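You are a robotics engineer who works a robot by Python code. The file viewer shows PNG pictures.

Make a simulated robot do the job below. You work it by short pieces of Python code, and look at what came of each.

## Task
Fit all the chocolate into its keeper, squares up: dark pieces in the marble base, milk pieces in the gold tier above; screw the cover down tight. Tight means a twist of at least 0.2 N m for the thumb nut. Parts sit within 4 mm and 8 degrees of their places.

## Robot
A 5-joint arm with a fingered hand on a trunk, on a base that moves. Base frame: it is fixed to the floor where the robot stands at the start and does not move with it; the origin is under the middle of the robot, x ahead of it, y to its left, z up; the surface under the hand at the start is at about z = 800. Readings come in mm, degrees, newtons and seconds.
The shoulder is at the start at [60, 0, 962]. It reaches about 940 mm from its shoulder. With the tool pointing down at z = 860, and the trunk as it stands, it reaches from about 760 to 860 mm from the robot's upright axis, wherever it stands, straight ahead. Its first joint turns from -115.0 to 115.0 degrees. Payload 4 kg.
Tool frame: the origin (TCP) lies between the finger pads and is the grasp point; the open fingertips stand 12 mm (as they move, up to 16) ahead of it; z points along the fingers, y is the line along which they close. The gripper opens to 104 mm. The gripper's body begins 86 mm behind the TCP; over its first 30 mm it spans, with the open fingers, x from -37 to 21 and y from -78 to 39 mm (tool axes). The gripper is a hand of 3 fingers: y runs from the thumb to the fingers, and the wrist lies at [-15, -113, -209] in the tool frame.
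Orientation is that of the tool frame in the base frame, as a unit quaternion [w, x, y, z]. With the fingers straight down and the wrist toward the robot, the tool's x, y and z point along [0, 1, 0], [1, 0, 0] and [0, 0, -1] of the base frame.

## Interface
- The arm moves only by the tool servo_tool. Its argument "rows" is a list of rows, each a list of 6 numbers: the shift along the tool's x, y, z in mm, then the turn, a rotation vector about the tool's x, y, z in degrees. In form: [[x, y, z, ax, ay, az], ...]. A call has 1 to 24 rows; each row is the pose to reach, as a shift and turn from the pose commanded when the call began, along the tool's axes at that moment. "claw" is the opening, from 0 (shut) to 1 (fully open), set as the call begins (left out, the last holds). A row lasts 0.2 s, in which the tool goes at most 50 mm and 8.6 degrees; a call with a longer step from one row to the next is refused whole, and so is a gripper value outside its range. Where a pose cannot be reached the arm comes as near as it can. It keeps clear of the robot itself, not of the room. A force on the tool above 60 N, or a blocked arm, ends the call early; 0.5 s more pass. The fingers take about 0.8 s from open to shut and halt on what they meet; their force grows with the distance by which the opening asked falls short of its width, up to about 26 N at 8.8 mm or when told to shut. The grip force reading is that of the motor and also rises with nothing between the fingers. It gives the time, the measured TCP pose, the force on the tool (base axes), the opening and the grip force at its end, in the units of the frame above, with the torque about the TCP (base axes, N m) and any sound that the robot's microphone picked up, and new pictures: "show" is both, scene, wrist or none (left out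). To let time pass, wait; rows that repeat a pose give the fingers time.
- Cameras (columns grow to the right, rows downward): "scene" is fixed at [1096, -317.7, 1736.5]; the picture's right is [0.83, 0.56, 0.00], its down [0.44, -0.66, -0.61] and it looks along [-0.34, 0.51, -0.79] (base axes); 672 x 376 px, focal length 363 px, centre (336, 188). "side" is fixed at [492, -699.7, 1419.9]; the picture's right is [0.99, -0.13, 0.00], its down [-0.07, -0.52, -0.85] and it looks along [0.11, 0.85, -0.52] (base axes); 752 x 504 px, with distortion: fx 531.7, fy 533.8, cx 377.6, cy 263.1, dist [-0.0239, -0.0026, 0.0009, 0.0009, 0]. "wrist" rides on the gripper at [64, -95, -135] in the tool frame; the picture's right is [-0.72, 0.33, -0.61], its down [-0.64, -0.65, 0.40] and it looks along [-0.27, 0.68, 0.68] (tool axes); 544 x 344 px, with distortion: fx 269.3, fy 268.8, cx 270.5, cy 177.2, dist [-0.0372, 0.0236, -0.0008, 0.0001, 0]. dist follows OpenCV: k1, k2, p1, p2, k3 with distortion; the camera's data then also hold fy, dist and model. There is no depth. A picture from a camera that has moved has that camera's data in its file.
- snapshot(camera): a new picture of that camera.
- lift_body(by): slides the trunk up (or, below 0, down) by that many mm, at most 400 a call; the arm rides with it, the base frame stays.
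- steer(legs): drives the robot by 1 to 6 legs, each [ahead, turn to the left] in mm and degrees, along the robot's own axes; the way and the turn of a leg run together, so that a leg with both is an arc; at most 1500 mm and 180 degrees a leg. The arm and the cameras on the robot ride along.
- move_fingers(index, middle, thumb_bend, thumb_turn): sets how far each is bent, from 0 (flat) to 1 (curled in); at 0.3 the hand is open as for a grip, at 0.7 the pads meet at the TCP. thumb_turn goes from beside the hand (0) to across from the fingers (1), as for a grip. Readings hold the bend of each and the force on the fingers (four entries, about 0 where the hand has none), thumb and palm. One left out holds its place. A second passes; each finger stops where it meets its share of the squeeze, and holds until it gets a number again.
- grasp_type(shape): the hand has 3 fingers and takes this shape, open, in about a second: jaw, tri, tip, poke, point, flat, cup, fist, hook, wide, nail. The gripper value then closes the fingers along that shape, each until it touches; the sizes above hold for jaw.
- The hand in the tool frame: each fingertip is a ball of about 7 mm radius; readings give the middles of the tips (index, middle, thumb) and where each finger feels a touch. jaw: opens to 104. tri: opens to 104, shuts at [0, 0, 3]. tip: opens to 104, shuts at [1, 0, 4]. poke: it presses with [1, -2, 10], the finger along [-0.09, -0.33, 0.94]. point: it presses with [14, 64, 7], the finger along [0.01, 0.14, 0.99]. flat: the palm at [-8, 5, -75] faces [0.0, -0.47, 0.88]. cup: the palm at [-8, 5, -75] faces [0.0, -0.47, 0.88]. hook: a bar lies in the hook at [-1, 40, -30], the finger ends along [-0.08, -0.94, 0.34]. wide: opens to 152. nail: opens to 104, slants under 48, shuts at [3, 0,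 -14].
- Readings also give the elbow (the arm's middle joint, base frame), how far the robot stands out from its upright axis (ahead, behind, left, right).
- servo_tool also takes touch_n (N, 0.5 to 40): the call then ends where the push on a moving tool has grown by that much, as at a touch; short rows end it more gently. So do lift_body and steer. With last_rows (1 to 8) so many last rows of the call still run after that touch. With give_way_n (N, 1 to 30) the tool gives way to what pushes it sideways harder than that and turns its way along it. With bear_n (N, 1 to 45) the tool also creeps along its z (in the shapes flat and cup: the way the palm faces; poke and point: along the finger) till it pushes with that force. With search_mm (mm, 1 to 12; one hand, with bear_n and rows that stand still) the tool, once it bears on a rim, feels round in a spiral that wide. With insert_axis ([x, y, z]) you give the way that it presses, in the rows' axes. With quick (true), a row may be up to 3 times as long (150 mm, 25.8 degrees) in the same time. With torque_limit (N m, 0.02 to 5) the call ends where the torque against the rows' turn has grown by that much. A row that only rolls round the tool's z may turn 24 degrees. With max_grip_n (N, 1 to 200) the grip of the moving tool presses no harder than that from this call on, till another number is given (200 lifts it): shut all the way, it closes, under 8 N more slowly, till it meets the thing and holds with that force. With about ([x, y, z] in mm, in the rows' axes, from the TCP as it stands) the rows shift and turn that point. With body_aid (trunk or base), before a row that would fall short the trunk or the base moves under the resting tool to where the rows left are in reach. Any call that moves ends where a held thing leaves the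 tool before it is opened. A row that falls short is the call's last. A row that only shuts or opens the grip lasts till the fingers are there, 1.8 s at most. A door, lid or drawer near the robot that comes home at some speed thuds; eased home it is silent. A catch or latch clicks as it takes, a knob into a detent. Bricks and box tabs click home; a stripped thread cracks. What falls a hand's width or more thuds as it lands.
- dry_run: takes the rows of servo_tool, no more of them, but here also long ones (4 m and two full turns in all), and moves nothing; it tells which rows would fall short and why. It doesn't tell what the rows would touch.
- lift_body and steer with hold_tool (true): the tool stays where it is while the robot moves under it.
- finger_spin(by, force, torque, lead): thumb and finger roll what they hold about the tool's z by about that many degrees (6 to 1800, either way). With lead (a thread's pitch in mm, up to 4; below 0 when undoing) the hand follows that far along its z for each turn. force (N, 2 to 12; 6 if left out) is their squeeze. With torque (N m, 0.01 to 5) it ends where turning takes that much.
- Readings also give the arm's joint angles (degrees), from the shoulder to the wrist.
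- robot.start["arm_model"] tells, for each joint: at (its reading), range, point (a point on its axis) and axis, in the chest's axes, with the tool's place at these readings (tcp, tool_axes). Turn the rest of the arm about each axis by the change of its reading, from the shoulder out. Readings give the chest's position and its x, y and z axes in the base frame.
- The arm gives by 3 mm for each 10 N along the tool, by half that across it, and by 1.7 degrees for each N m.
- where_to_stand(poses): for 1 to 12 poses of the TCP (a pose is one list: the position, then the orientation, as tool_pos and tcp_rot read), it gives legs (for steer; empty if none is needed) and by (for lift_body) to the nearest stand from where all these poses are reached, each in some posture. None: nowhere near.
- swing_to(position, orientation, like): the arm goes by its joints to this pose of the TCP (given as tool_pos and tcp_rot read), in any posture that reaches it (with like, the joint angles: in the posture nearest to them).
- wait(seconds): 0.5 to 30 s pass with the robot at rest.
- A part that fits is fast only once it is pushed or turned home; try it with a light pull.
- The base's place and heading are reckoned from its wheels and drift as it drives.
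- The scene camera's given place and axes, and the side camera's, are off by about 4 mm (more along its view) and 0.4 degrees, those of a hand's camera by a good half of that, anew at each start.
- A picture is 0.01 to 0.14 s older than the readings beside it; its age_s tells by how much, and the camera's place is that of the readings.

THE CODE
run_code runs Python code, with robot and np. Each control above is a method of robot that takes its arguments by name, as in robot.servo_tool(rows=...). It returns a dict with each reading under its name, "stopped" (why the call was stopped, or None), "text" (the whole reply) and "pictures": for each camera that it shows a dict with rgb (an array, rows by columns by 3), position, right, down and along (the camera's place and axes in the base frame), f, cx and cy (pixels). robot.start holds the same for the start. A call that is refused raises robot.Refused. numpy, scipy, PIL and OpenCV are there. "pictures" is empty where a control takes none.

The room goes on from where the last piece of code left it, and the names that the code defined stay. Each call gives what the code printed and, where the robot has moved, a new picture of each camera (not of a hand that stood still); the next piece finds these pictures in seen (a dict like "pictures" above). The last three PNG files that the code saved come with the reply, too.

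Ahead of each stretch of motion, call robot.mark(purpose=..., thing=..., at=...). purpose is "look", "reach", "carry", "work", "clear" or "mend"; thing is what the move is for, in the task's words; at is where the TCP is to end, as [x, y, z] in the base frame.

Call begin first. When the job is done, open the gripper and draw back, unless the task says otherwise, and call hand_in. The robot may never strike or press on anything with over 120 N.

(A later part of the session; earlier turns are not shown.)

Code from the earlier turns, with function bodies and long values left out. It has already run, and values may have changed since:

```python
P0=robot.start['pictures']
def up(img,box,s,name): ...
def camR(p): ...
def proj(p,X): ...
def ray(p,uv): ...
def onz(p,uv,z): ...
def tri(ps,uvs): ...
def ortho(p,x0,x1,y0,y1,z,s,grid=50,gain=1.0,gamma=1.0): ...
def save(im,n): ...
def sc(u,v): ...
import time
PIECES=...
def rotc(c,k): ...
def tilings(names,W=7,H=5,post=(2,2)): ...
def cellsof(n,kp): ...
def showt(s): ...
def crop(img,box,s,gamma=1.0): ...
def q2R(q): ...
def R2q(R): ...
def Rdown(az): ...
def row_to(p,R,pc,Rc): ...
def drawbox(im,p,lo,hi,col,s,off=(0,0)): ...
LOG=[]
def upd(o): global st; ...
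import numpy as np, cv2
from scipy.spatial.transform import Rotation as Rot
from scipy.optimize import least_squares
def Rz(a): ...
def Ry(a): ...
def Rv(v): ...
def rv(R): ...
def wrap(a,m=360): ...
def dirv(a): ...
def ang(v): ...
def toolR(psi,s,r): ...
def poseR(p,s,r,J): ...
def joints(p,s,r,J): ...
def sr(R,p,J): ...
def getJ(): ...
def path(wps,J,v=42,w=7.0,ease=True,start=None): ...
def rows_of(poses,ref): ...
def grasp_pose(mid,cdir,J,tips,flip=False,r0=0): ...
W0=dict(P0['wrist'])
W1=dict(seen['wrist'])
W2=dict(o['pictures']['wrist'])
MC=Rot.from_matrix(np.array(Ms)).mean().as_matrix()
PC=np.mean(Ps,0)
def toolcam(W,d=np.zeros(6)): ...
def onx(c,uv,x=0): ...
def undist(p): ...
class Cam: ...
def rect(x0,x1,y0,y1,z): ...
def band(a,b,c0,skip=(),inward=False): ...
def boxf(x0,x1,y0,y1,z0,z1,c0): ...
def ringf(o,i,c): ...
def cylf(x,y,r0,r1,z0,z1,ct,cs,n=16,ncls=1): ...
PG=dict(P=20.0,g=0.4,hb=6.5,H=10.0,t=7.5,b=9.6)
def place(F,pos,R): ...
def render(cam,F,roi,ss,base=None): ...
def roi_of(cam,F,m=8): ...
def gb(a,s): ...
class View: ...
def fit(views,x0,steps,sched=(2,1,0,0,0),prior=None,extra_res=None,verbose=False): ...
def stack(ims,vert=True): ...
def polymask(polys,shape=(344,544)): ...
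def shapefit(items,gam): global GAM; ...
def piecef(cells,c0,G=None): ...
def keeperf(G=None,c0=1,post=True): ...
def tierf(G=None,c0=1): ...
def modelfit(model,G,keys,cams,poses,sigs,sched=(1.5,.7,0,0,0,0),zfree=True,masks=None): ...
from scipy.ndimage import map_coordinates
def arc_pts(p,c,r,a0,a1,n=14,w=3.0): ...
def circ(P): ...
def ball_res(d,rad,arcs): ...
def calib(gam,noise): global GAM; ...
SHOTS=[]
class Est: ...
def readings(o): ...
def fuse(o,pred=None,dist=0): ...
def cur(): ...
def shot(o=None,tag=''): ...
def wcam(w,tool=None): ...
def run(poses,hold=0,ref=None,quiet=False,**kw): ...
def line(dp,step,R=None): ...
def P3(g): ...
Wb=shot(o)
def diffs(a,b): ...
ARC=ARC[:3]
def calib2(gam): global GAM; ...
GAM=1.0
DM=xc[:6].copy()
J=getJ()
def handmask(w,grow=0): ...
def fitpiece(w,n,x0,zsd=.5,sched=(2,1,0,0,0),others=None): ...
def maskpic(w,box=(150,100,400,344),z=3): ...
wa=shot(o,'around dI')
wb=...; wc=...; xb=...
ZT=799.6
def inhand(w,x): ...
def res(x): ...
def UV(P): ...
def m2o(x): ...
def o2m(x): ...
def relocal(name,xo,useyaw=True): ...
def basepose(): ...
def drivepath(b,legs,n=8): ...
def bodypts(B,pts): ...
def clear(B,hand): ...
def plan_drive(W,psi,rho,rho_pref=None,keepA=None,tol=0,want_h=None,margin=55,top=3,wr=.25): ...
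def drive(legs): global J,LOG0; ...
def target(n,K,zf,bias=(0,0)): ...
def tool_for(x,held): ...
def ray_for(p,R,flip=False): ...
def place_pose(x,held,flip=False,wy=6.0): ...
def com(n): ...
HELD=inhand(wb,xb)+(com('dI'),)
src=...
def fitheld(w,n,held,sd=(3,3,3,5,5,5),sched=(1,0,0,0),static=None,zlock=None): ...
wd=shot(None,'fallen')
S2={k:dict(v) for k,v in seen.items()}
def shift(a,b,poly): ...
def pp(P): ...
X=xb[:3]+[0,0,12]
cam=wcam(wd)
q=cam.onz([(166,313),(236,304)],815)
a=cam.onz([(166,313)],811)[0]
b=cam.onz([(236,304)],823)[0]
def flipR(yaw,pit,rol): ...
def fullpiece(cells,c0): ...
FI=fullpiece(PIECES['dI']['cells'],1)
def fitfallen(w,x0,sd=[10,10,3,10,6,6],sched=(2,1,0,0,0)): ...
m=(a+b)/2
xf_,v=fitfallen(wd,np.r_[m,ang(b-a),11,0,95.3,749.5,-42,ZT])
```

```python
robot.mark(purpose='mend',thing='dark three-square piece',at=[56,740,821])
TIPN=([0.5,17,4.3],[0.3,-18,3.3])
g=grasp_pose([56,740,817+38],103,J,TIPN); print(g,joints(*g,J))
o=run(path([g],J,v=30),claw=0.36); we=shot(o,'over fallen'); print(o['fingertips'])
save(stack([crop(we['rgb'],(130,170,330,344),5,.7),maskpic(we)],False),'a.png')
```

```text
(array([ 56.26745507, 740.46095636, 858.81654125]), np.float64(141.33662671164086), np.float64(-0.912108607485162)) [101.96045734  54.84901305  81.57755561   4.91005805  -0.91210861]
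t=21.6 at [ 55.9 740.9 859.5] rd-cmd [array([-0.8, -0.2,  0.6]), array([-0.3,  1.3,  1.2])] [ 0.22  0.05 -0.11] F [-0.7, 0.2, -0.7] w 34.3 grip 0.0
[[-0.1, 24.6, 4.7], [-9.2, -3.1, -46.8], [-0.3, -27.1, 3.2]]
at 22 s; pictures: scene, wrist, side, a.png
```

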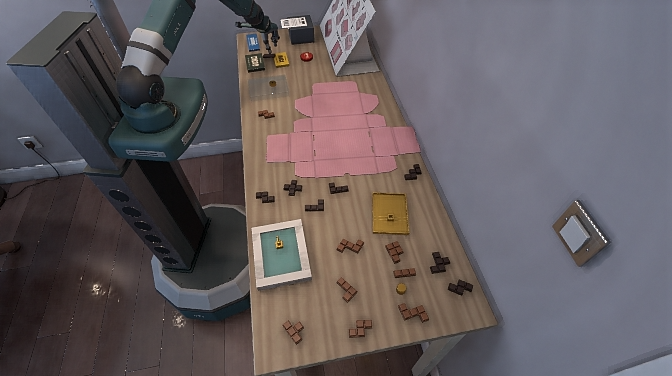

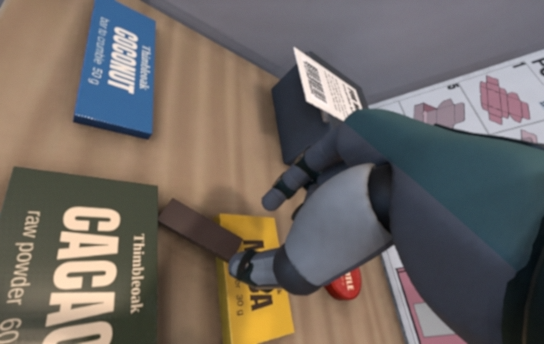

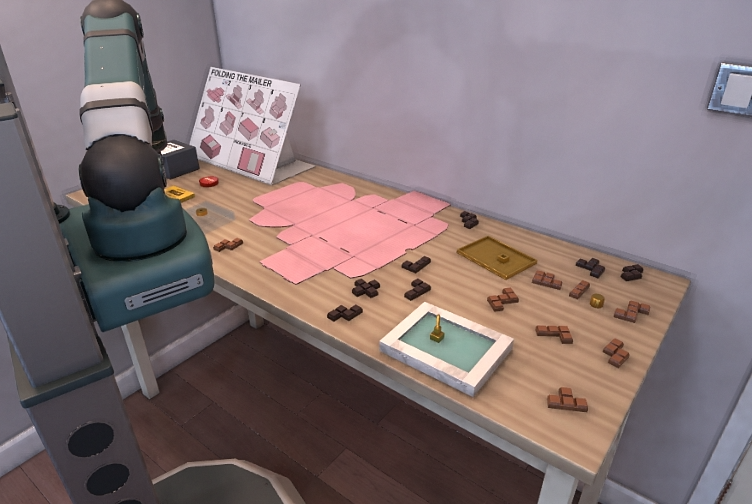

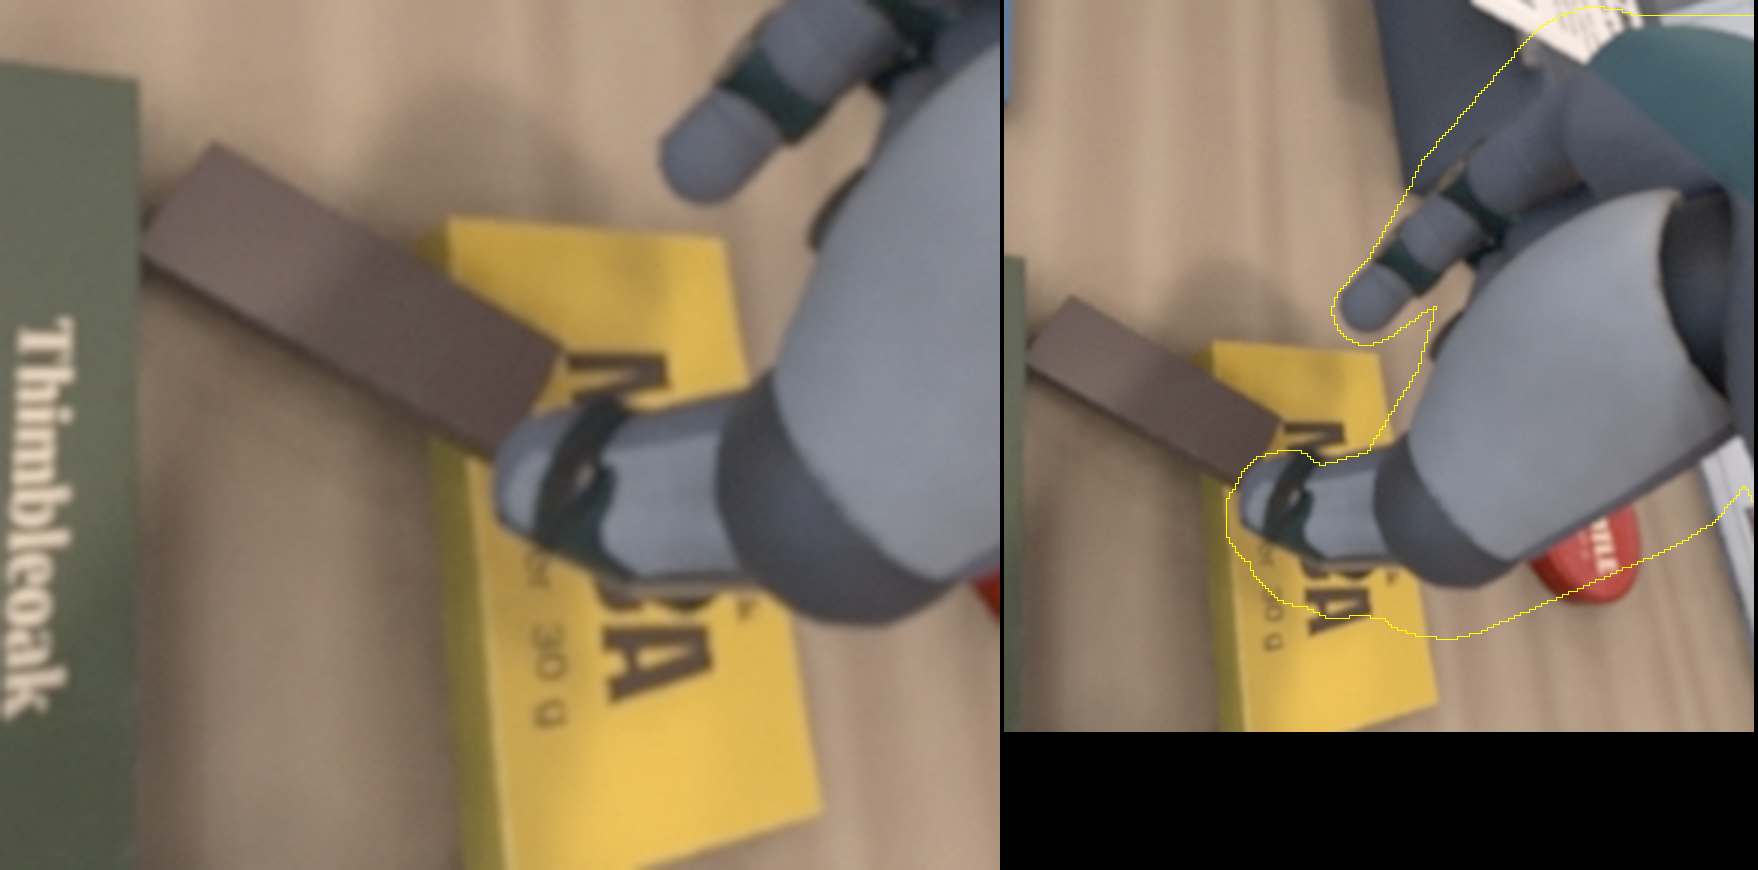

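```python
def und_pt(w,uv):
    c=Cam(w); return c.uv(w['position']+ray(w,uv)*100)
def tri2(ws,uvs):
    A=np.zeros((3,3));b=np.zeros(3)
    for w_,uv in zip(ws,uvs):
        c=wcam(w_); r=c.ray(und_pt(w_,uv))[0]; M=np.eye(3)-np.outer(r,r);A+=M;b+=M@c.pos
    return np.linalg.solve(A,b)
for a,b in (((172.6,198.2),(164,306)),((242.6,239.2),(233.2,294)),((158,219.6),(163.6,330))): print(tri2([we,wd],[a,b]).round(1))
x0=np.r_[38,736,817.5,14,12,0,92.5,748.8,-41.4,ZT,np.zeros(6)]
vs=[]
for k,w_ in enumerate((we,wd)):
    def fn(x,w_=w_,k=k):
        cam=wcam(w_); cam=cam.moved(x[10:16]) if k else cam
        return cam,place(FI,x[:3],flipR(*x[3:6]))+place(boxf(-48.1,48.1,-28,28,0,9.3,20),[x[6],x[7],x[9]],Rz(x[8]))
    vs.append(View(fn,x0,handmask(w_),sig=.9))
xf_,s=fit(vs,x0,[.3,.3,.4,.5,1,1,.3,.3,.3,.3,.3,.3,.3,.1,.1,.1],sched=(1.5,1,0,0,0),prior=(x0,[10,10,2,10,4,4,10,10,5,.4,.7,.7,.7,.12,.12,.12])); print(xf_.round(2),s.round(2))
print((np.array([[-29.6,-9.6,0],[-29.6,9.6,0],[29.6,-9.6,0],[29.6,9.6,0],[-27.4,-7.4,12],[-27.4,7.4,12],[27.4,-7.4,12],[27.4,7.4,12]])@flipR(*xf_[3:6]).T+xf_[:3]).round(1))
save(stack([v.pic(3) for v in vs]),'a.png')
```

```text
[  5.3 732.8 815.9]
[ 60.2 747.9 826.2]
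[ 10.4 715.9 813.3]
[ 34.24 731.68 819.63  14.99  12.16   5.17  90.21 748.04 -41.8  799.96  -1.04  -0.6   -1.63  -0.03  -0.09   0.24] [0.11 0.23 0.43 0.38 0.88 0.99 0.07 0.1  0.08 0.15 0.39 0.35 0.31 0.07 0.08 0.08]
[[  3.6 733.4 814.2]
 [  8.9 715.  812.6]
 [ 59.5 748.4 826.7]
 [ 64.8 730.  825. ]
 [  8.5 733.5 802.8]
 [ 12.6 719.4 801.5]
 [ 60.2 747.4 814.4]
 [ 64.3 733.2 813.1]]
at 22 s; pictures: a.png
```

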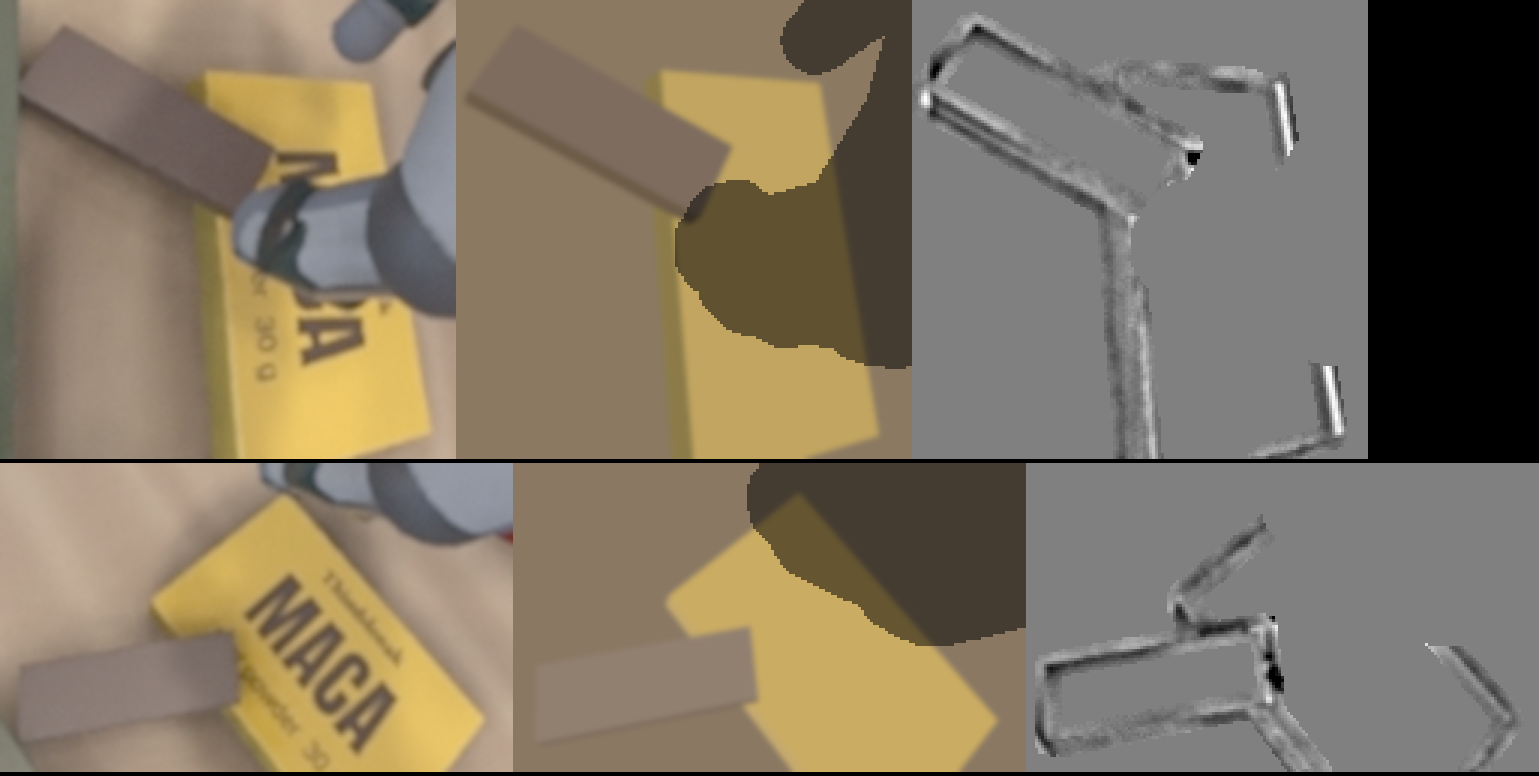

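```python
xfl=xf_[:6].copy(); xfl[2]-=0.6
Pp=xfl[:3]+flipR(*xfl[3:6])@[20.5,0,4.0]; print(Pp)
robot.mark(purpose='mend',thing='dark three-square piece',at=[float(a) for a in Pp+[0,0,4]])
g=grasp_pose(Pp,xfl[3]+90,J,([0.3,24.6,4.4],[0,-26.5,3.4]))
o=run(path([g],J,v=16)); w1=shot(o,'around fallen')
def fit6(w,P,R,sd=(2,2,2,4,4,4),sched=(1,0,0,0),F=None,extra=[]):
    cam=wcam(w); F=F or FI
    fn=lambda x:(cam,place(F,P+R@x[:3],R@Rv(x[3:6]))+extra)
    x0=np.zeros(6); v=View(fn,x0,handmask(w),sig=.9); x,s=fit([v],x0,[.3,.3,.3,1,1,.5],sched=sched,prior=(x0,sd)); print(x.round(2),s.round(2),'rms %.1f'%v.rms)
    return P+R@x[:3],R@Rv(x[3:6]),v
Pq,Rq,v1=fit6(w1,xfl[:3],flipR(*xfl[3:6]),sd=(1.5,1.5,1,2,2,2))
save(stack([crop(w1['rgb'],(130,150,330,324),4,.7),v1.pic(3)],False),'a.png')
```

```text
[ 54.31249553 737.42819079 819.45819171]
t=22.8 at [ 54.2 738.2 823.7] rd-cmd [array([ 0.9, -1.4, -0.1]), array([-0.5,  1.1,  1.3])] [ 0.14  0.15 -0.07] F [0.4, 0.0, 3.0] w 34.7 grip 0.0
['touch: [[3.8, 28.3, 11.9], -, -]']
[ 0.09  0.08  0.56  1.11 -0.26  0.56] [0.15 0.27 0.48 1.4  1.17 0.62] rms 5.7
at 23 s; pictures: scene, wrist, side, a.png
```

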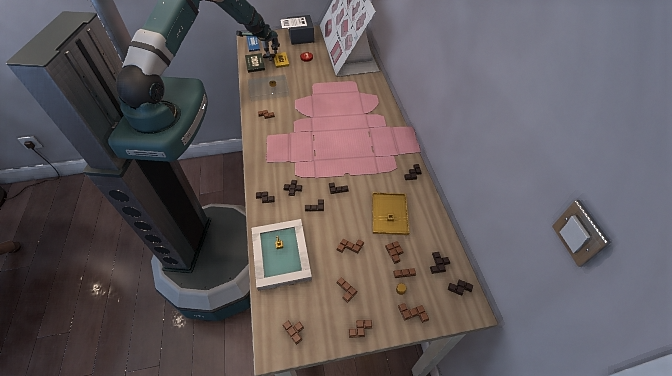

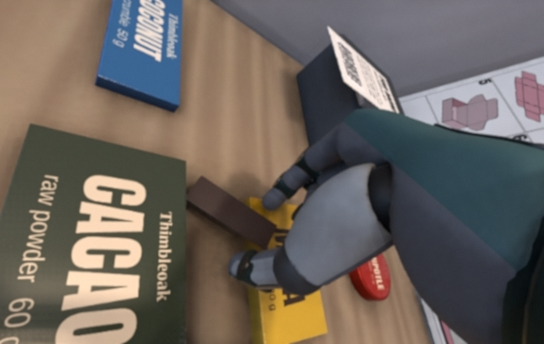

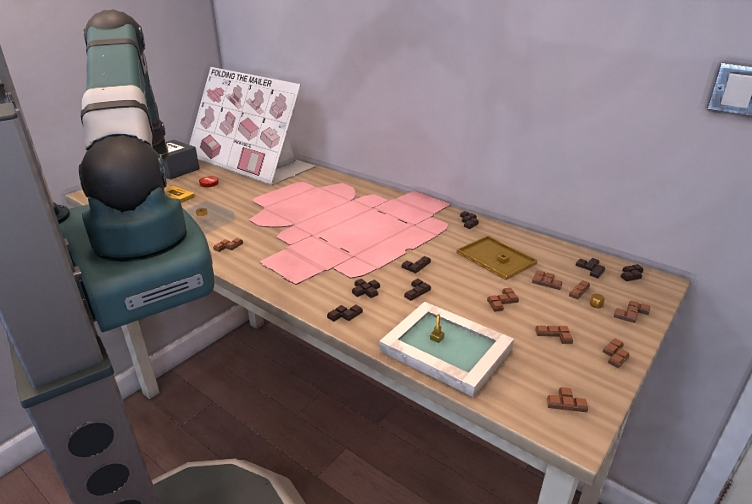

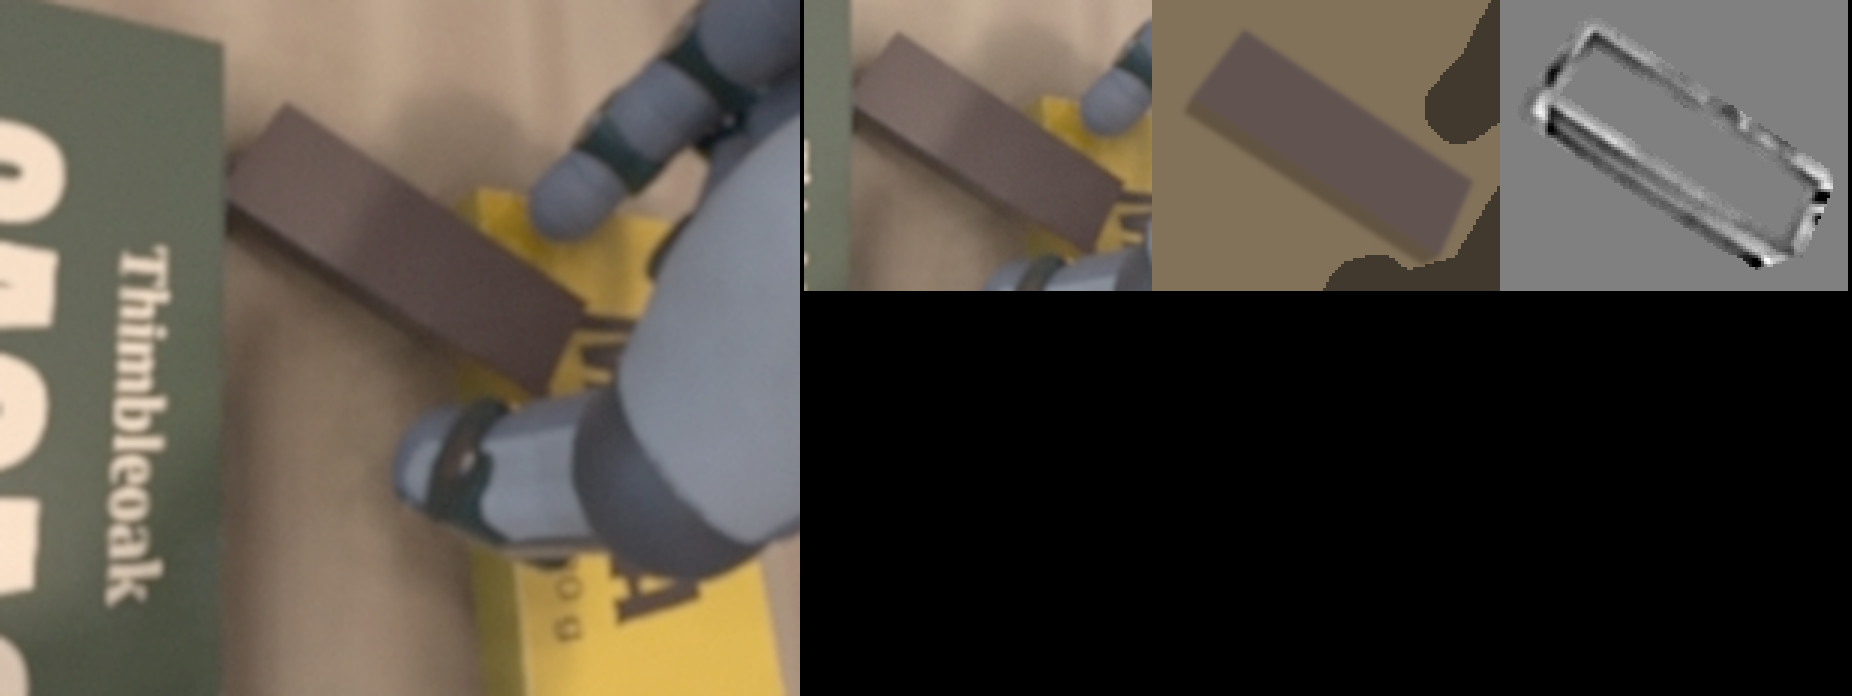

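```python
t0=time.time()
ALL=[W0,W1]+[s_ for s_ in SHOTS]
for W in (W0,W1): W['stand']=0; W.setdefault('tag','')
print([(i,w_.get('tag'),w_['stand'],w_['tool'][0].round().tolist()) for i,w_ in enumerate(ALL)])
def patch(w,cam,o,ex,ey,n,s,mask=None):
    a=(np.arange(n)-(n-1)/2)*s; X=o+a[None,:,None]*ex+a[:,None,None]*ey; uv=cam.uv(X).astype(np.float32)
    ok=(uv[...,0].min()>3)&(uv[...,0].max()<540)&(uv[...,1].min()>3)&(uv[...,1].max()<340)&(cam.c(o)[2]>0)
    if ok and mask is not None: ok=mask[uv[...,1].astype(int),uv[...,0].astype(int)].all()
    if not ok: return None
    return cv2.remap(undist(w).mean(2),uv[...,0],uv[...,1],cv2.INTER_CUBIC)
# sign plane from two views
A_=[tri2([W2,Wb],p) for p in ([(254.5,88),(273,81)],[(321.5,124.5),(334,112)])]
save(stack([ortho(w_,-150,260,600,900,812,1.5,50) for w_ in (W2,wd,we)],False),'a.png')
```

```text
[(0, '', 0, [272.0, 587.0, 1020.0]), (1, '', 0, [272.0, 587.0, 1189.0]), (2, None, 0, [180.0, 685.0, 859.0]), (3, '', 0, [179.0, 692.0, 820.0]), (4, '', 0, [178.0, 692.0, 811.0]), (5, '', 0, [258.0, 679.0, 855.0]), (6, 'around dI', 0, [259.0, 678.0, 812.0]), (7, 'grip dI', 0, [259.0, 678.0, 812.0]), (8, 'lift dI', 0, [259.0, 679.0, 922.0]), (9, 'fallen', 9, [58.0, 760.0, 924.0]), (10, 'over fallen', 9, [56.0, 741.0, 859.0]), (11, 'around fallen', 9, [54.0, 738.0, 824.0])]
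at 23 s; pictures: a.png
```

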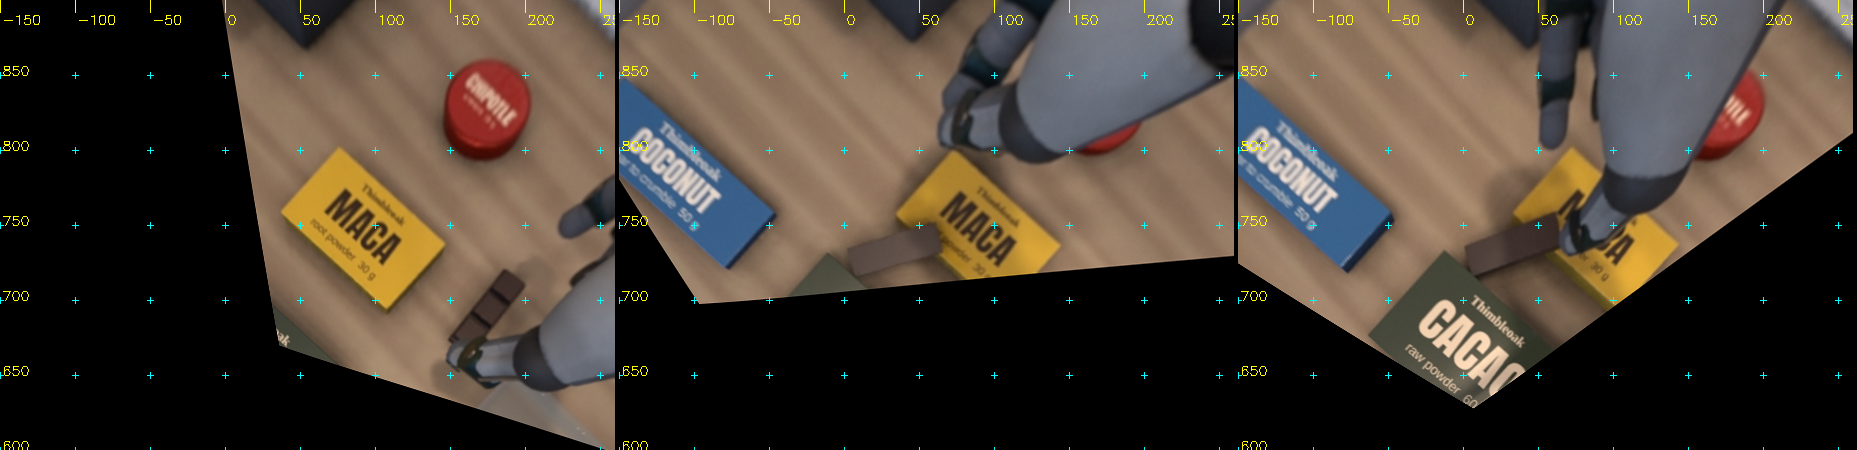

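```python
cs=[tri([P0['scene'],P0['side']],p)[0] for p in ([(336.5,76),(273,183.5)],[(375,10),(300.5,84)])]
sA=tri2([W0,W1],[(237.5,166),(197,198)]); sB=tri2([W0,W1],[(397,63),(314.5,124)]); print(sA.round(),sB.round(),cs)
EX,EY=np.array([1.,0,0]),np.array([0,1.,0])
pts=[(np.array([x_,y_,z_],float),EX,EY,g_) for g_,z_,L in (('M',812,[(80,762),(93,748),(108,733),(100,770),(115,755),(72,742),(90,724),(76,801),(146,737),(108,693),(38,758)]),('T',815,[(170,838),(182,825)]),('B',812,[(-130,803),(-112,785),(-95,768),(-112,758),(-103,793)]),('C',814,[(-15,690),(0,675),(15,660),(12,692),(30,675),(-25,660),(-13,733)])) for x_,y_ in L]
su=np.array([-.72,.69,0]); su/=np.linalg.norm(su); sv=(sB-sA); sv-=su*(su@sv); sv/=np.linalg.norm(sv)
pts+=[(sA+a*su+b*sv,su,sv,'S') for a in (30,60,90,120,150,185,220) for b in (20,50,80,115,150)]
MASKS=[handmask(w_,1) for w_ in ALL]
for i in (2,5,6,7,8): pass
def match(pts,cams):
    obs=[]
    for k,(o_,ex,ey,g_) in enumerate(pts):
        s=.5 if g_!='S' else .8; n=44; m=14
        cand=[(i,patch(w_,cams[i],o_,ex,ey,n+2*m,s),patch(w_,cams[i],o_,ex,ey,n,s,MASKS[i])) for i,w_ in enumerate(ALL)]
        cand=[c for c in cand if c[1] is not None and c[2] is not None]
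        if len(cand)<2: continue
        def area(i):
            uv=cams[i].uv(np.array([o_,o_+ex,o_+ey])); return abs(np.linalg.det(uv[1:]-uv[0]))
        ri,_,ref=max(cand,key=lambda c:area(c[0])); hp=lambda a:gb(a,1.2)-gb(a,7)
        big=[c[1] for c in cand if c[0]==ri][0]; ref=hp(big)[m:-m,m:-m]
        gy,gx=np.gradient(ref); ev=np.linalg.eigvalsh(np.array([[(gx*gx).mean(),(gx*gy).mean()],[(gx*gy).mean(),(gy*gy).mean()]]))
        if ev[0]<.6 or ev[0]/ev[1]<.15: continue
        for i,big,_ in cand:
            r=cv2.matchTemplate(hp(big),ref,cv2.TM_CCOEFF_NORMED); y,x=np.unravel_index(r.argmax(),r.shape)
            if r.max()<.85 or min(x,y)==0 or max(x,y)==2*m: continue
            a=r[y-1:y+2,x-1:x+2]; H=np.array([[a[1,0]+a[1,2]-2*a[1,1],(a[2,2]+a[0,0]-a[0,2]-a[2,0])/4],[0,a[0,1]+a[2,1]-2*a[1,1]]]); H[1,0]=H[0,1]
            d=-np.linalg.solve(H,[(a[1,2]-a[1,0])/2,(a[2,1]-a[0,1])/2])
            obs.append((k,i,cams[i].uv(o_+ex*(x-m+d[0])*s+ey*(y-m+d[1])*s)))
    return obs
def BA(pts,obs,x0=None,touch=True):
    n=len(ALL); K=len(pts); ki=np.array([o[0] for o in obs]); ii=np.array([o[1] for o in obs]); U=np.array([o[2] for o in obs]); X0=np.array([p[0] for p in pts])
    def tool(x,i):
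        p,R=ALL[i]['tool']; d=x[14+6*i:20+6*i]; p=p+d[:3]; R=Rv(d[3:])@R
        if ALL[i]['stand']: Q=Rv(x[9:12]); c=np.array([160,40,0.]); p=Q@(p-c)+c+x[6:9]; R=Q@R
        return p,R
    def cams(x): return [Cam(ALL[i],tool(x,i)[0]+tool(x,i)[1]@PC,(tool(x,i)[1]@MC).T).moved(x[:6]) for i in range(n)]
    gz=np.array([p[3] for p in pts])
    def res(x):
        cs=cams(x); X=X0+x[14+6*n:].reshape(-1,3); r=np.zeros((len(obs),2))
        for i in range(n):
            m=ii==i
            if m.any(): r[m]=cs[i].uv(X[ki[m]])-U[m]
        r=r/.15; r=r/np.sqrt(np.sqrt(1+(r**2).sum(1,keepdims=True)/4))
        ex=[(X[gz==g_,2]-X[gz==g_,2].mean())/.15 for g_ in 'MTBC']
        p,R=tool(x,11); t2=((p+R@[3.8,28.3,11.9])[2]+.5-X[gz=='M',2].mean())/(.6 if touch else 60)
        return np.r_[r.ravel(),np.concatenate(ex),x[:6]/[2.5,2.5,2.5,.25,.25,.25],x[6:12]/[8,8,.3,.03,.03,1],(x[12:14]-[6.5,8.1])/.4,x[14:14+6*n]/np.tile([.5,.5,.5,.09,.09,.09],n),x[14+6*n:]/15,ball_res(x[:6],x[12:14],ARC),t2]
    if x0 is None: x0=np.r_[DM,np.zeros(6),6.5,8.1,np.zeros(6*n+3*K)]
    s=least_squares(res,x0,x_scale='jac',max_nfev=25); x=s.x; sd=np.sqrt(np.diag(np.linalg.inv(s.jac.T@s.jac))); X=X0+x[14+6*n:].reshape(-1,3)
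    print('obs',len(obs),'rms px',np.sqrt(np.mean(s.fun[:2*len(obs)]**2))*.15,'DM',x[:6].round(2),sd[:6].round(2),'odo',x[6:12].round(2),'r',x[12:14].round(2),'z',{g_:round(X[gz==g_,2].mean(),2) for g_ in 'MTBC'},'touch2',s.fun[-1].round(2))
    p,R=tool(x,4); print('table by touch',(p+R@[-5.6,46.9,11.4])[2].round(2),'view shifts rms',x[14:14+6*n].reshape(-1,6).std(0).round(2))
    return x,X,cams(x),[tool(x,i) for i in range(n)]
cams=[wcam(w_) for w_ in ALL]
for it in range(2):
    obs=match(pts,cams); xba,X,cams,tools=BA(pts,obs,touch=False); pts=[(X[k],)+p[1:] for k,p in enumerate(pts)]
print(np.bincount([o[1] for o in obs]),time.time()-t0)
xba,X,cams,tools=BA(pts,obs,touch=True)
```

```text
[366. 797. 795.] [ 462.  886. 1067.] [array([371.43323746, 764.02480575, 815.81116665]), array([ 468.01488989,  876.91202435, 1070.82911303])]
obs 136 rms px 0.05258202431996653 DM [ 1.19  1.54  3.29 -0.17 -0.03 -0.22] [0.4  0.58 1.27 0.11 0.08 0.12] odo [ 0.53 -0.73 -0.01  0.    0.   -0.05] r [6.66 8.32] z {'M': np.float64(810.58), 'T': np.float64(812.34), 'B': np.float64(808.95), 'C': np.float64(812.17)} touch2 0.04
table by touch 798.78 view shifts rms [0.33 0.38 0.21 0.03 0.03 0.04]
obs 141 rms px 0.04923202276635572 DM [ 1.12  1.65  3.02 -0.14 -0.02 -0.22] [0.4  0.58 1.26 0.11 0.08 0.12] odo [ 0.48 -0.82 -0.02 -0.   -0.   -0.05] r [6.68 8.35] z {'M': np.float64(810.81), 'T': np.float64(812.59), 'B': np.float64(808.42), 'C': np.float64(810.27)} touch2 0.04
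table by touch 798.79 view shifts rms [0.34 0.37 0.2  0.04 0.03 0.05]
[24 25 17 13 12  7  3  3 18  5  8  6] 64.08161973953247
obs 141 rms px 0.04930926578661247 DM [ 1.27  1.35  1.58 -0.16 -0.01 -0.22] [0.39 0.55 0.87 0.11 0.08 0.12] odo [ 0.37 -0.05 -0.08 -0.01 -0.   -0.07] r [6.57 8.35] z {'M': np.float64(812.24), 'T': np.float64(813.95), 'B': np.float64(809.46), 'C': np.float64(811.39)} touch2 0.75
table by touch 798.82 view shifts rms [0.36 0.36 0.21 0.04 0.04 0.05]
at 23 s; pictures: none, as the robot has not moved
```

```python
DM=xba[:6].copy()
for w_,t_ in zip(ALL,tools): w_['tool0']=w_['tool']; w_['tool']=t_
def shapefit2(gam,zt,sig=.9,free=(1,1,1,1,1)):
    global GAM; GAM=gam
    idx=[0,1,2,5,6,7]; x0=np.r_[20,.4,8,12,7.4,177.5,692,51.8,257,679,44.1,256.8,679.2,44.2,np.zeros(12)]
    steps=np.r_[np.array([.1,.2,.4,.3,.2])*free,[.3,.3,.5]*3,[.3]*12]; views=[]
    for k,i in enumerate(idx):
        j=5 if i<3 else (8 if i<7 else 11)
        def fn(x,i=i,j=j,k=k): return cams[i].moved(np.r_[x[14+2*k:16+2*k],0,0,0,0]),place(piecef(PIECES['dI']['cells'],1,dict(P=x[0],g=x[1],hb=x[2],H=x[3],t=x[4],b=11)),[x[j],x[j+1],zt],Rz(x[j+2]))
        views.append(View(fn,x0,MASKS[i],sig=sig,ss=6,near=3,deps=list(range(5))+[j,j+1,j+2,14+2*k,15+2*k]))
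    x,sd=fit(views,x0,steps,sched=(1,0,0,0,0,0,0),prior=(x0,[5]*5+[20]*9+[.15]*12))
    print(gam,sig,x[:14].round(2),sd[:5].round(2),[round(float(v.rms),2) for v in views]); return x,views
for gam,sg in ((1.0,.9),(1.5,.9),(2.2,.9),(1.0,1.1),(1.0,.75)): x_,views=shapefit2(gam,800,sg)
x_,views=shapefit2(1.5,800,.9); save(stack([views[i].pic(5) for i in (0,4)]),'a.png')
```

```text
1.0 0.9 [ 19.9    0.5    9.42  12.26   7.38 177.42 692.72  51.59 255.42 679.02  43.92 255.57 679.11  44.06] [0.03 0.02 0.16 0.15 0.03] [3.05, 3.0, 2.43, 2.61, 2.39, 2.21]
1.5 0.9 [ 19.97   0.41   9.09  12.58   7.52 177.48 692.76  51.59 255.58 679.08  43.95 255.58 679.13  44.08] [0.04 0.02 0.17 0.14 0.03] [2.78, 2.88, 2.1, 2.47, 1.93, 1.78]
2.2 0.9 [ 19.92   0.21   8.67  13.38   7.55 177.46 692.74  51.57 255.38 678.92  43.98 255.46 678.94  44.11] [0.05 0.03 0.23 0.19 0.04] [2.31, 2.42, 1.43, 1.86, 1.32, 1.29]
1.0 1.1 [ 19.87   0.55   9.72  12.63   7.58 177.45 692.55  51.59 255.42 678.98  43.9  255.52 679.08  44.05] [0.04 0.02 0.2  0.17 0.03] [3.04, 2.9, 2.5, 2.77, 2.4, 2.24]
1.0 0.75 [ 19.9    0.49   9.62  12.28   7.35 177.42 692.76  51.59 255.44 679.03  43.92 255.6  679.14  44.06] [0.03 0.02 0.16 0.14 0.03] [3.27, 3.3, 2.61, 2.75, 2.49, 2.3]
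1.5 0.9 [ 19.97   0.41   9.09  12.58   7.52 177.48 692.76  51.59 255.58 679.08  43.95 255.58 679.13  44.08] [0.04 0.02 0.17 0.14 0.03] [2.78, 2.88, 2.1, 2.47, 1.93, 1.78]
at 23 s; pictures: a.png
```

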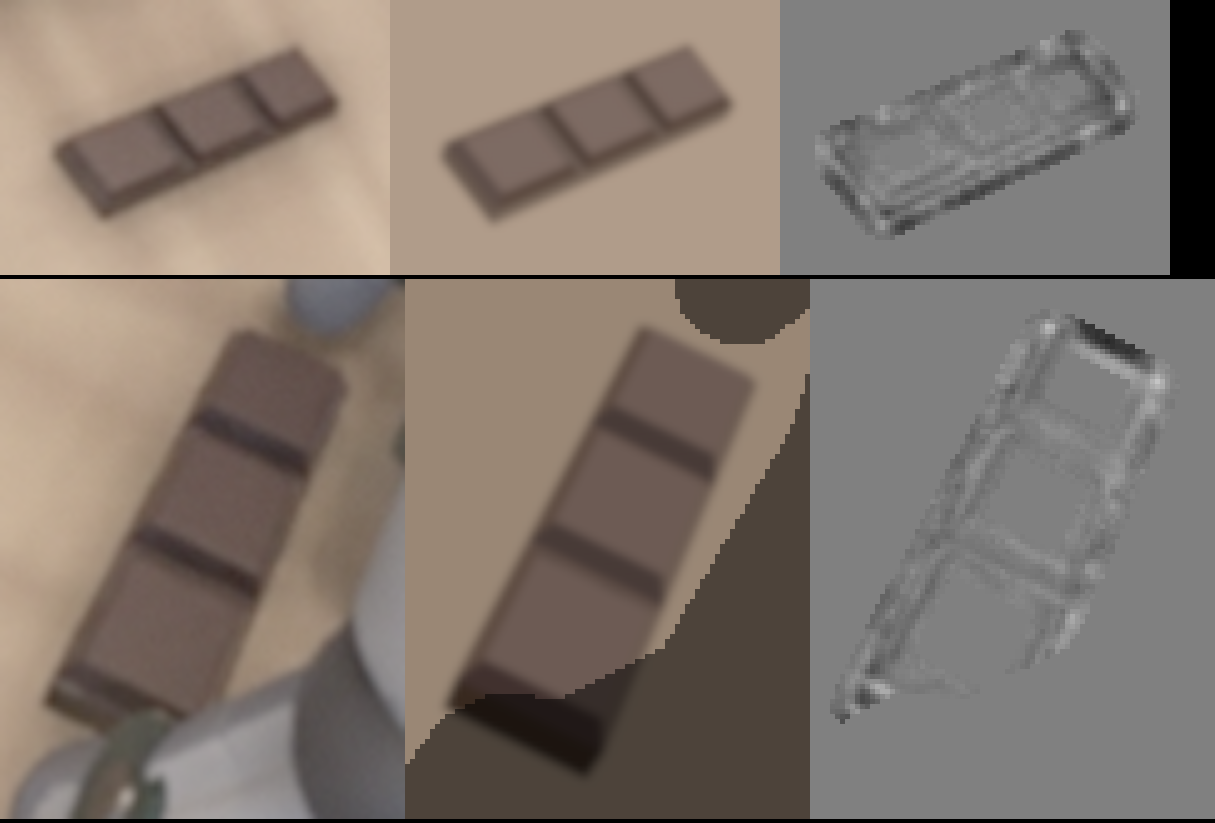

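```python
GAM=1.5; ZT=800.0; PG.update(g=.45,hb=8.8,H=12.4,t=7.5); FI=fullpiece(PIECES['dI']['cells'],1)
for w_ in ALL[9:]:
    d=xba[14+6*ALL.index(w_):][:6] if False else None
for i in (9,10,11):
    d=xba[14+6*i:20+6*i]; p_,R_=ALL[i]['tool0']; ALL[i]['tool']=(p_+d[:3],Rv(d[3:])@R_)
Est.p,Est.R=w1['tool'][0].copy(),w1['tool'][1].copy()
x0=np.r_[34.2,731,821,15,14,5,92,747,-41.8,ZT]
vs=[View(lambda x,w_=w_:(wcam(w_),place(FI,x[:3],flipR(*x[3:6]))+place(boxf(-47.5,47.5,-27.7,27.7,0,12.2,20),[x[6],x[7],x[9]],Rz(x[8]))),x0,handmask(w_),sig=.9) for w_ in (w1,we,wd)]
xf_,s=fit(vs,x0,[.3,.3,.4,.5,1,1,.3,.3,.3,.3],sched=(1.5,1,0,0,0),prior=(x0,[10,10,2,10,4,4,10,10,5,.4])); print(xf_.round(2),s.round(2),[v.rms for v in vs])
print((np.array([[-27.5,-7.5,12.4],[-27.5,7.5,12.4]])@flipR(*xf_[3:6]).T+xf_[:3]).round(1))
Pp=xf_[:3]+flipR(*xf_[3:6])@[20.5,0,4.2]; g=grasp_pose(Pp,xf_[3]+90,J,([0.3,14.5,4.4],[0,-16,3.4])); print(Pp,g,cur()[0],sr(Est.R,Est.p,J))
```

```text
[ 35.45 731.44 818.63  16.83   8.75   7.14  90.32 745.98 -41.68 800.58] [0.1  0.16 0.29 0.34 0.7  0.92 0.06 0.08 0.08 0.11] [np.float64(4.784773336304255), np.float64(5.097677029395644), np.float64(5.128844424436908)]
[[  8.5 732.7 803.2]
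 [ 13.1 718.5 801.4]]
[ 55.30123232 737.98642358 817.63195532] (array([ 55.06128861, 738.5618954 , 821.5570361 ]), np.float64(140.96018913265246), np.float64(-5.084072822849871)) [ 54.39173825 737.9357228  823.74050126] (np.float64(141.59826800144023), -2.89068974871204, np.float64(102.22219334360616), np.float64(0.11101093208957248))
at 23 s; pictures: none, as the robot has not moved
```

```python
cor={'FL':[(w1,(201.1,174.9)),(we,(172.6,198.2)),(wd,(164,306))],'FR':[(w1,(276.4,225.6)),(we,(242.6,239.2)),(wd,(233.2,294))],'NL':[(w1,(186.1,196.4)),(we,(158,219.6)),(wd,(163.6,330))],'NR':[(w1,(266,247.5)),(wd,(236,317.8))]}
for k,L in cor.items(): print(k,tri2([a for a,b in L],[b for a,b in L]).round(1))
loc={'FL':(-29.55,-9.55,0),'FR':(29.55,-9.55,0),'NL':(-29.55,9.55,0),'NR':(29.55,9.55,0)}
s_=least_squares(lambda x:np.concatenate([wcam(w_).uv(x[:3]+flipR(*x[3:])@loc[k])-und_pt(w_,uv)[0] for k,L in cor.items() for w_,uv in L]),xf_[:6]); print(s_.x.round(1),s_.fun.round(1))
xq=s_.x; print((np.array([[-27.5,-7.5,12.4],[-27.5,7.5,12.4],[20.5,0,4.2],[12.5,7.5,12.4],[12.5,-7.5,12.4]])@flipR(*xq[3:6]).T+xq[:3]).round(1))
im=crop(np.clip(undist(w1),0,255).astype(np.uint8),(170,160,300,270),8,.55)
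for v_,c_ in place(FI,xq[:3],flipR(*xq[3:])):
    if c_ in (15,6,7,8,9): cv2.polylines(im,[np.round((wcam(w1).uv(v_)-(170,160)+.5)*8).astype(np.int32)],True,(0,255,0),1)
save(im,'a.png')
```

```text
FL [  4.2 732.4 814.4]
FR [ 60.  746.9 826. ]
NL [  9.5 714.9 812.9]
NR [ 64.2 728.4 825.8]
[ 34.7 731.2 818.9  14.6  11.3   1.3] [ 0.4  0.4 -0.2 -0.2  0.3 -0.6 -0.3 -0.5 -0.4 -0.2  0.9 -0.2 -0.7 -0.1 -1.  -1.  -0.1  0.5  0.6  1.2  0.7 -0.8]
[[  9.  732.5 801.5]
 [ 12.8 718.  801.2]
 [ 54.9 736.5 818.8]
 [ 50.8 727.9 809.1]
 [ 46.9 742.4 809.4]]
at 23 s; pictures: a.png
```

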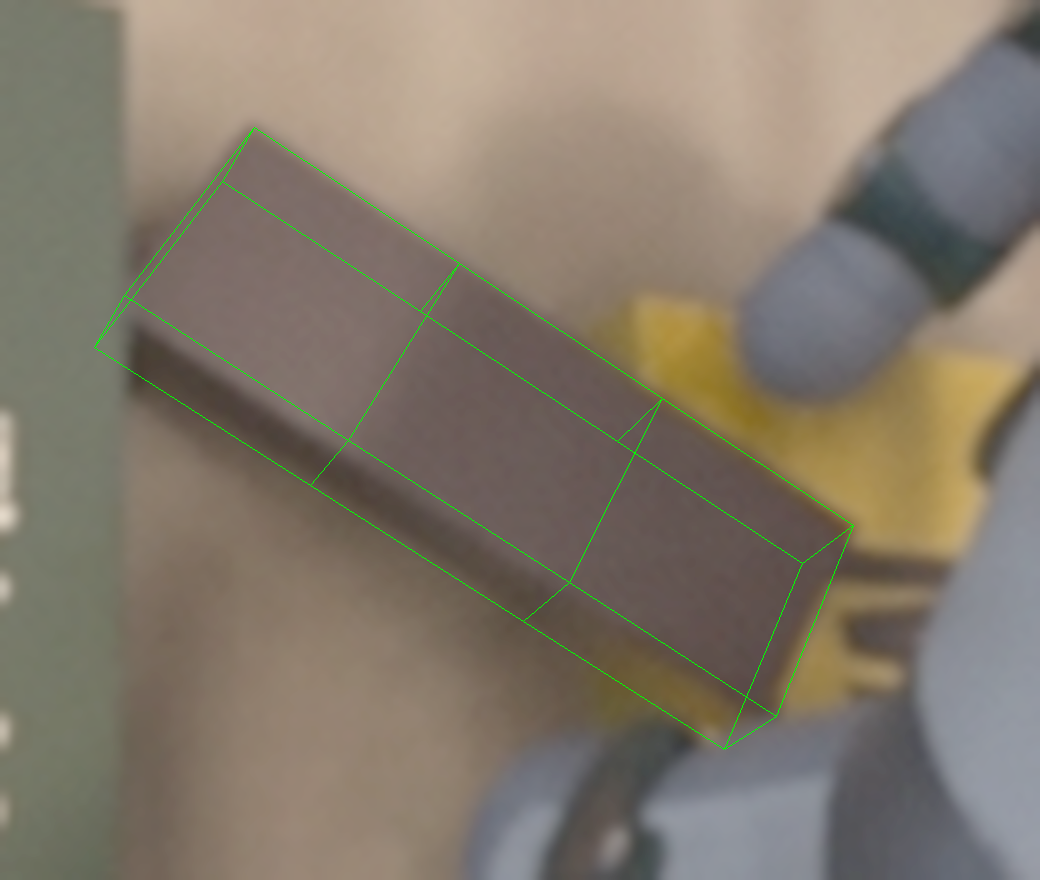

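```python
ps=line([0.1,-0.9,1.2],5)
o=run(ps,claw=0.0,max_grip_n=3.5); w2=shot(o,'grip fallen'); print(o['fingertips'],o['finger forces'])
if o['width']>12:
    p,R=cur(); s,r,_,_=sr(R,p,J)
    o=run(path([(p+[0,0,50],s,r)],J,v=18)); w3=shot(o,'lift fallen'); print(o['fingertips'],o['finger forces'])
    w4=shot(None,'lift fallen later')
    save(stack([crop(w_['rgb'],(160,150,310,300),4,.7) for w_ in (w2,w3,w4)],False),'a.png')
```

```text
t=26.9 at [ 54.7 737.4 824.7] rd-cmd [array([ 0.9, -0.5, -1.3]), array([0.1, 2.5, 0.2])] [-0.08 -0.04  0.01] F [-0.3, 1.4, 2.5] w 25.1 grip 0.2
['touch: [[3.5, 22.6, 12.8], -, -]']
[[0.6, 20.6, 4.4], [-9.2, -3.1, -46.8], [-0.2, -19.7, 3.3]] [2.2, 0.0, 0.0, 0.0, 0.1, 0.0]
t=28.4 at [ 54.5 737.3 874.5] rd-cmd [array([-0.4, -1. , -0.8]), array([-0.3,  0.5, -0.4])] [-0.14 -0.06 -0.01] F [-0.6, 0.5, 0.1] w 13.6 grip 3.4
['touch: [[0.2, 10.6, 4.8], -, [0.4, -9.7, 3.5]]']
[[1.6, 16.2, 4.2], [-8.9, -3.0, -53.2], [0.4, -14.4, 3.0]] [5.0, 0.0, 0.0, 0.0, 5.0, 0.0]
at 28 s; pictures: scene, wrist, side, a.png
```

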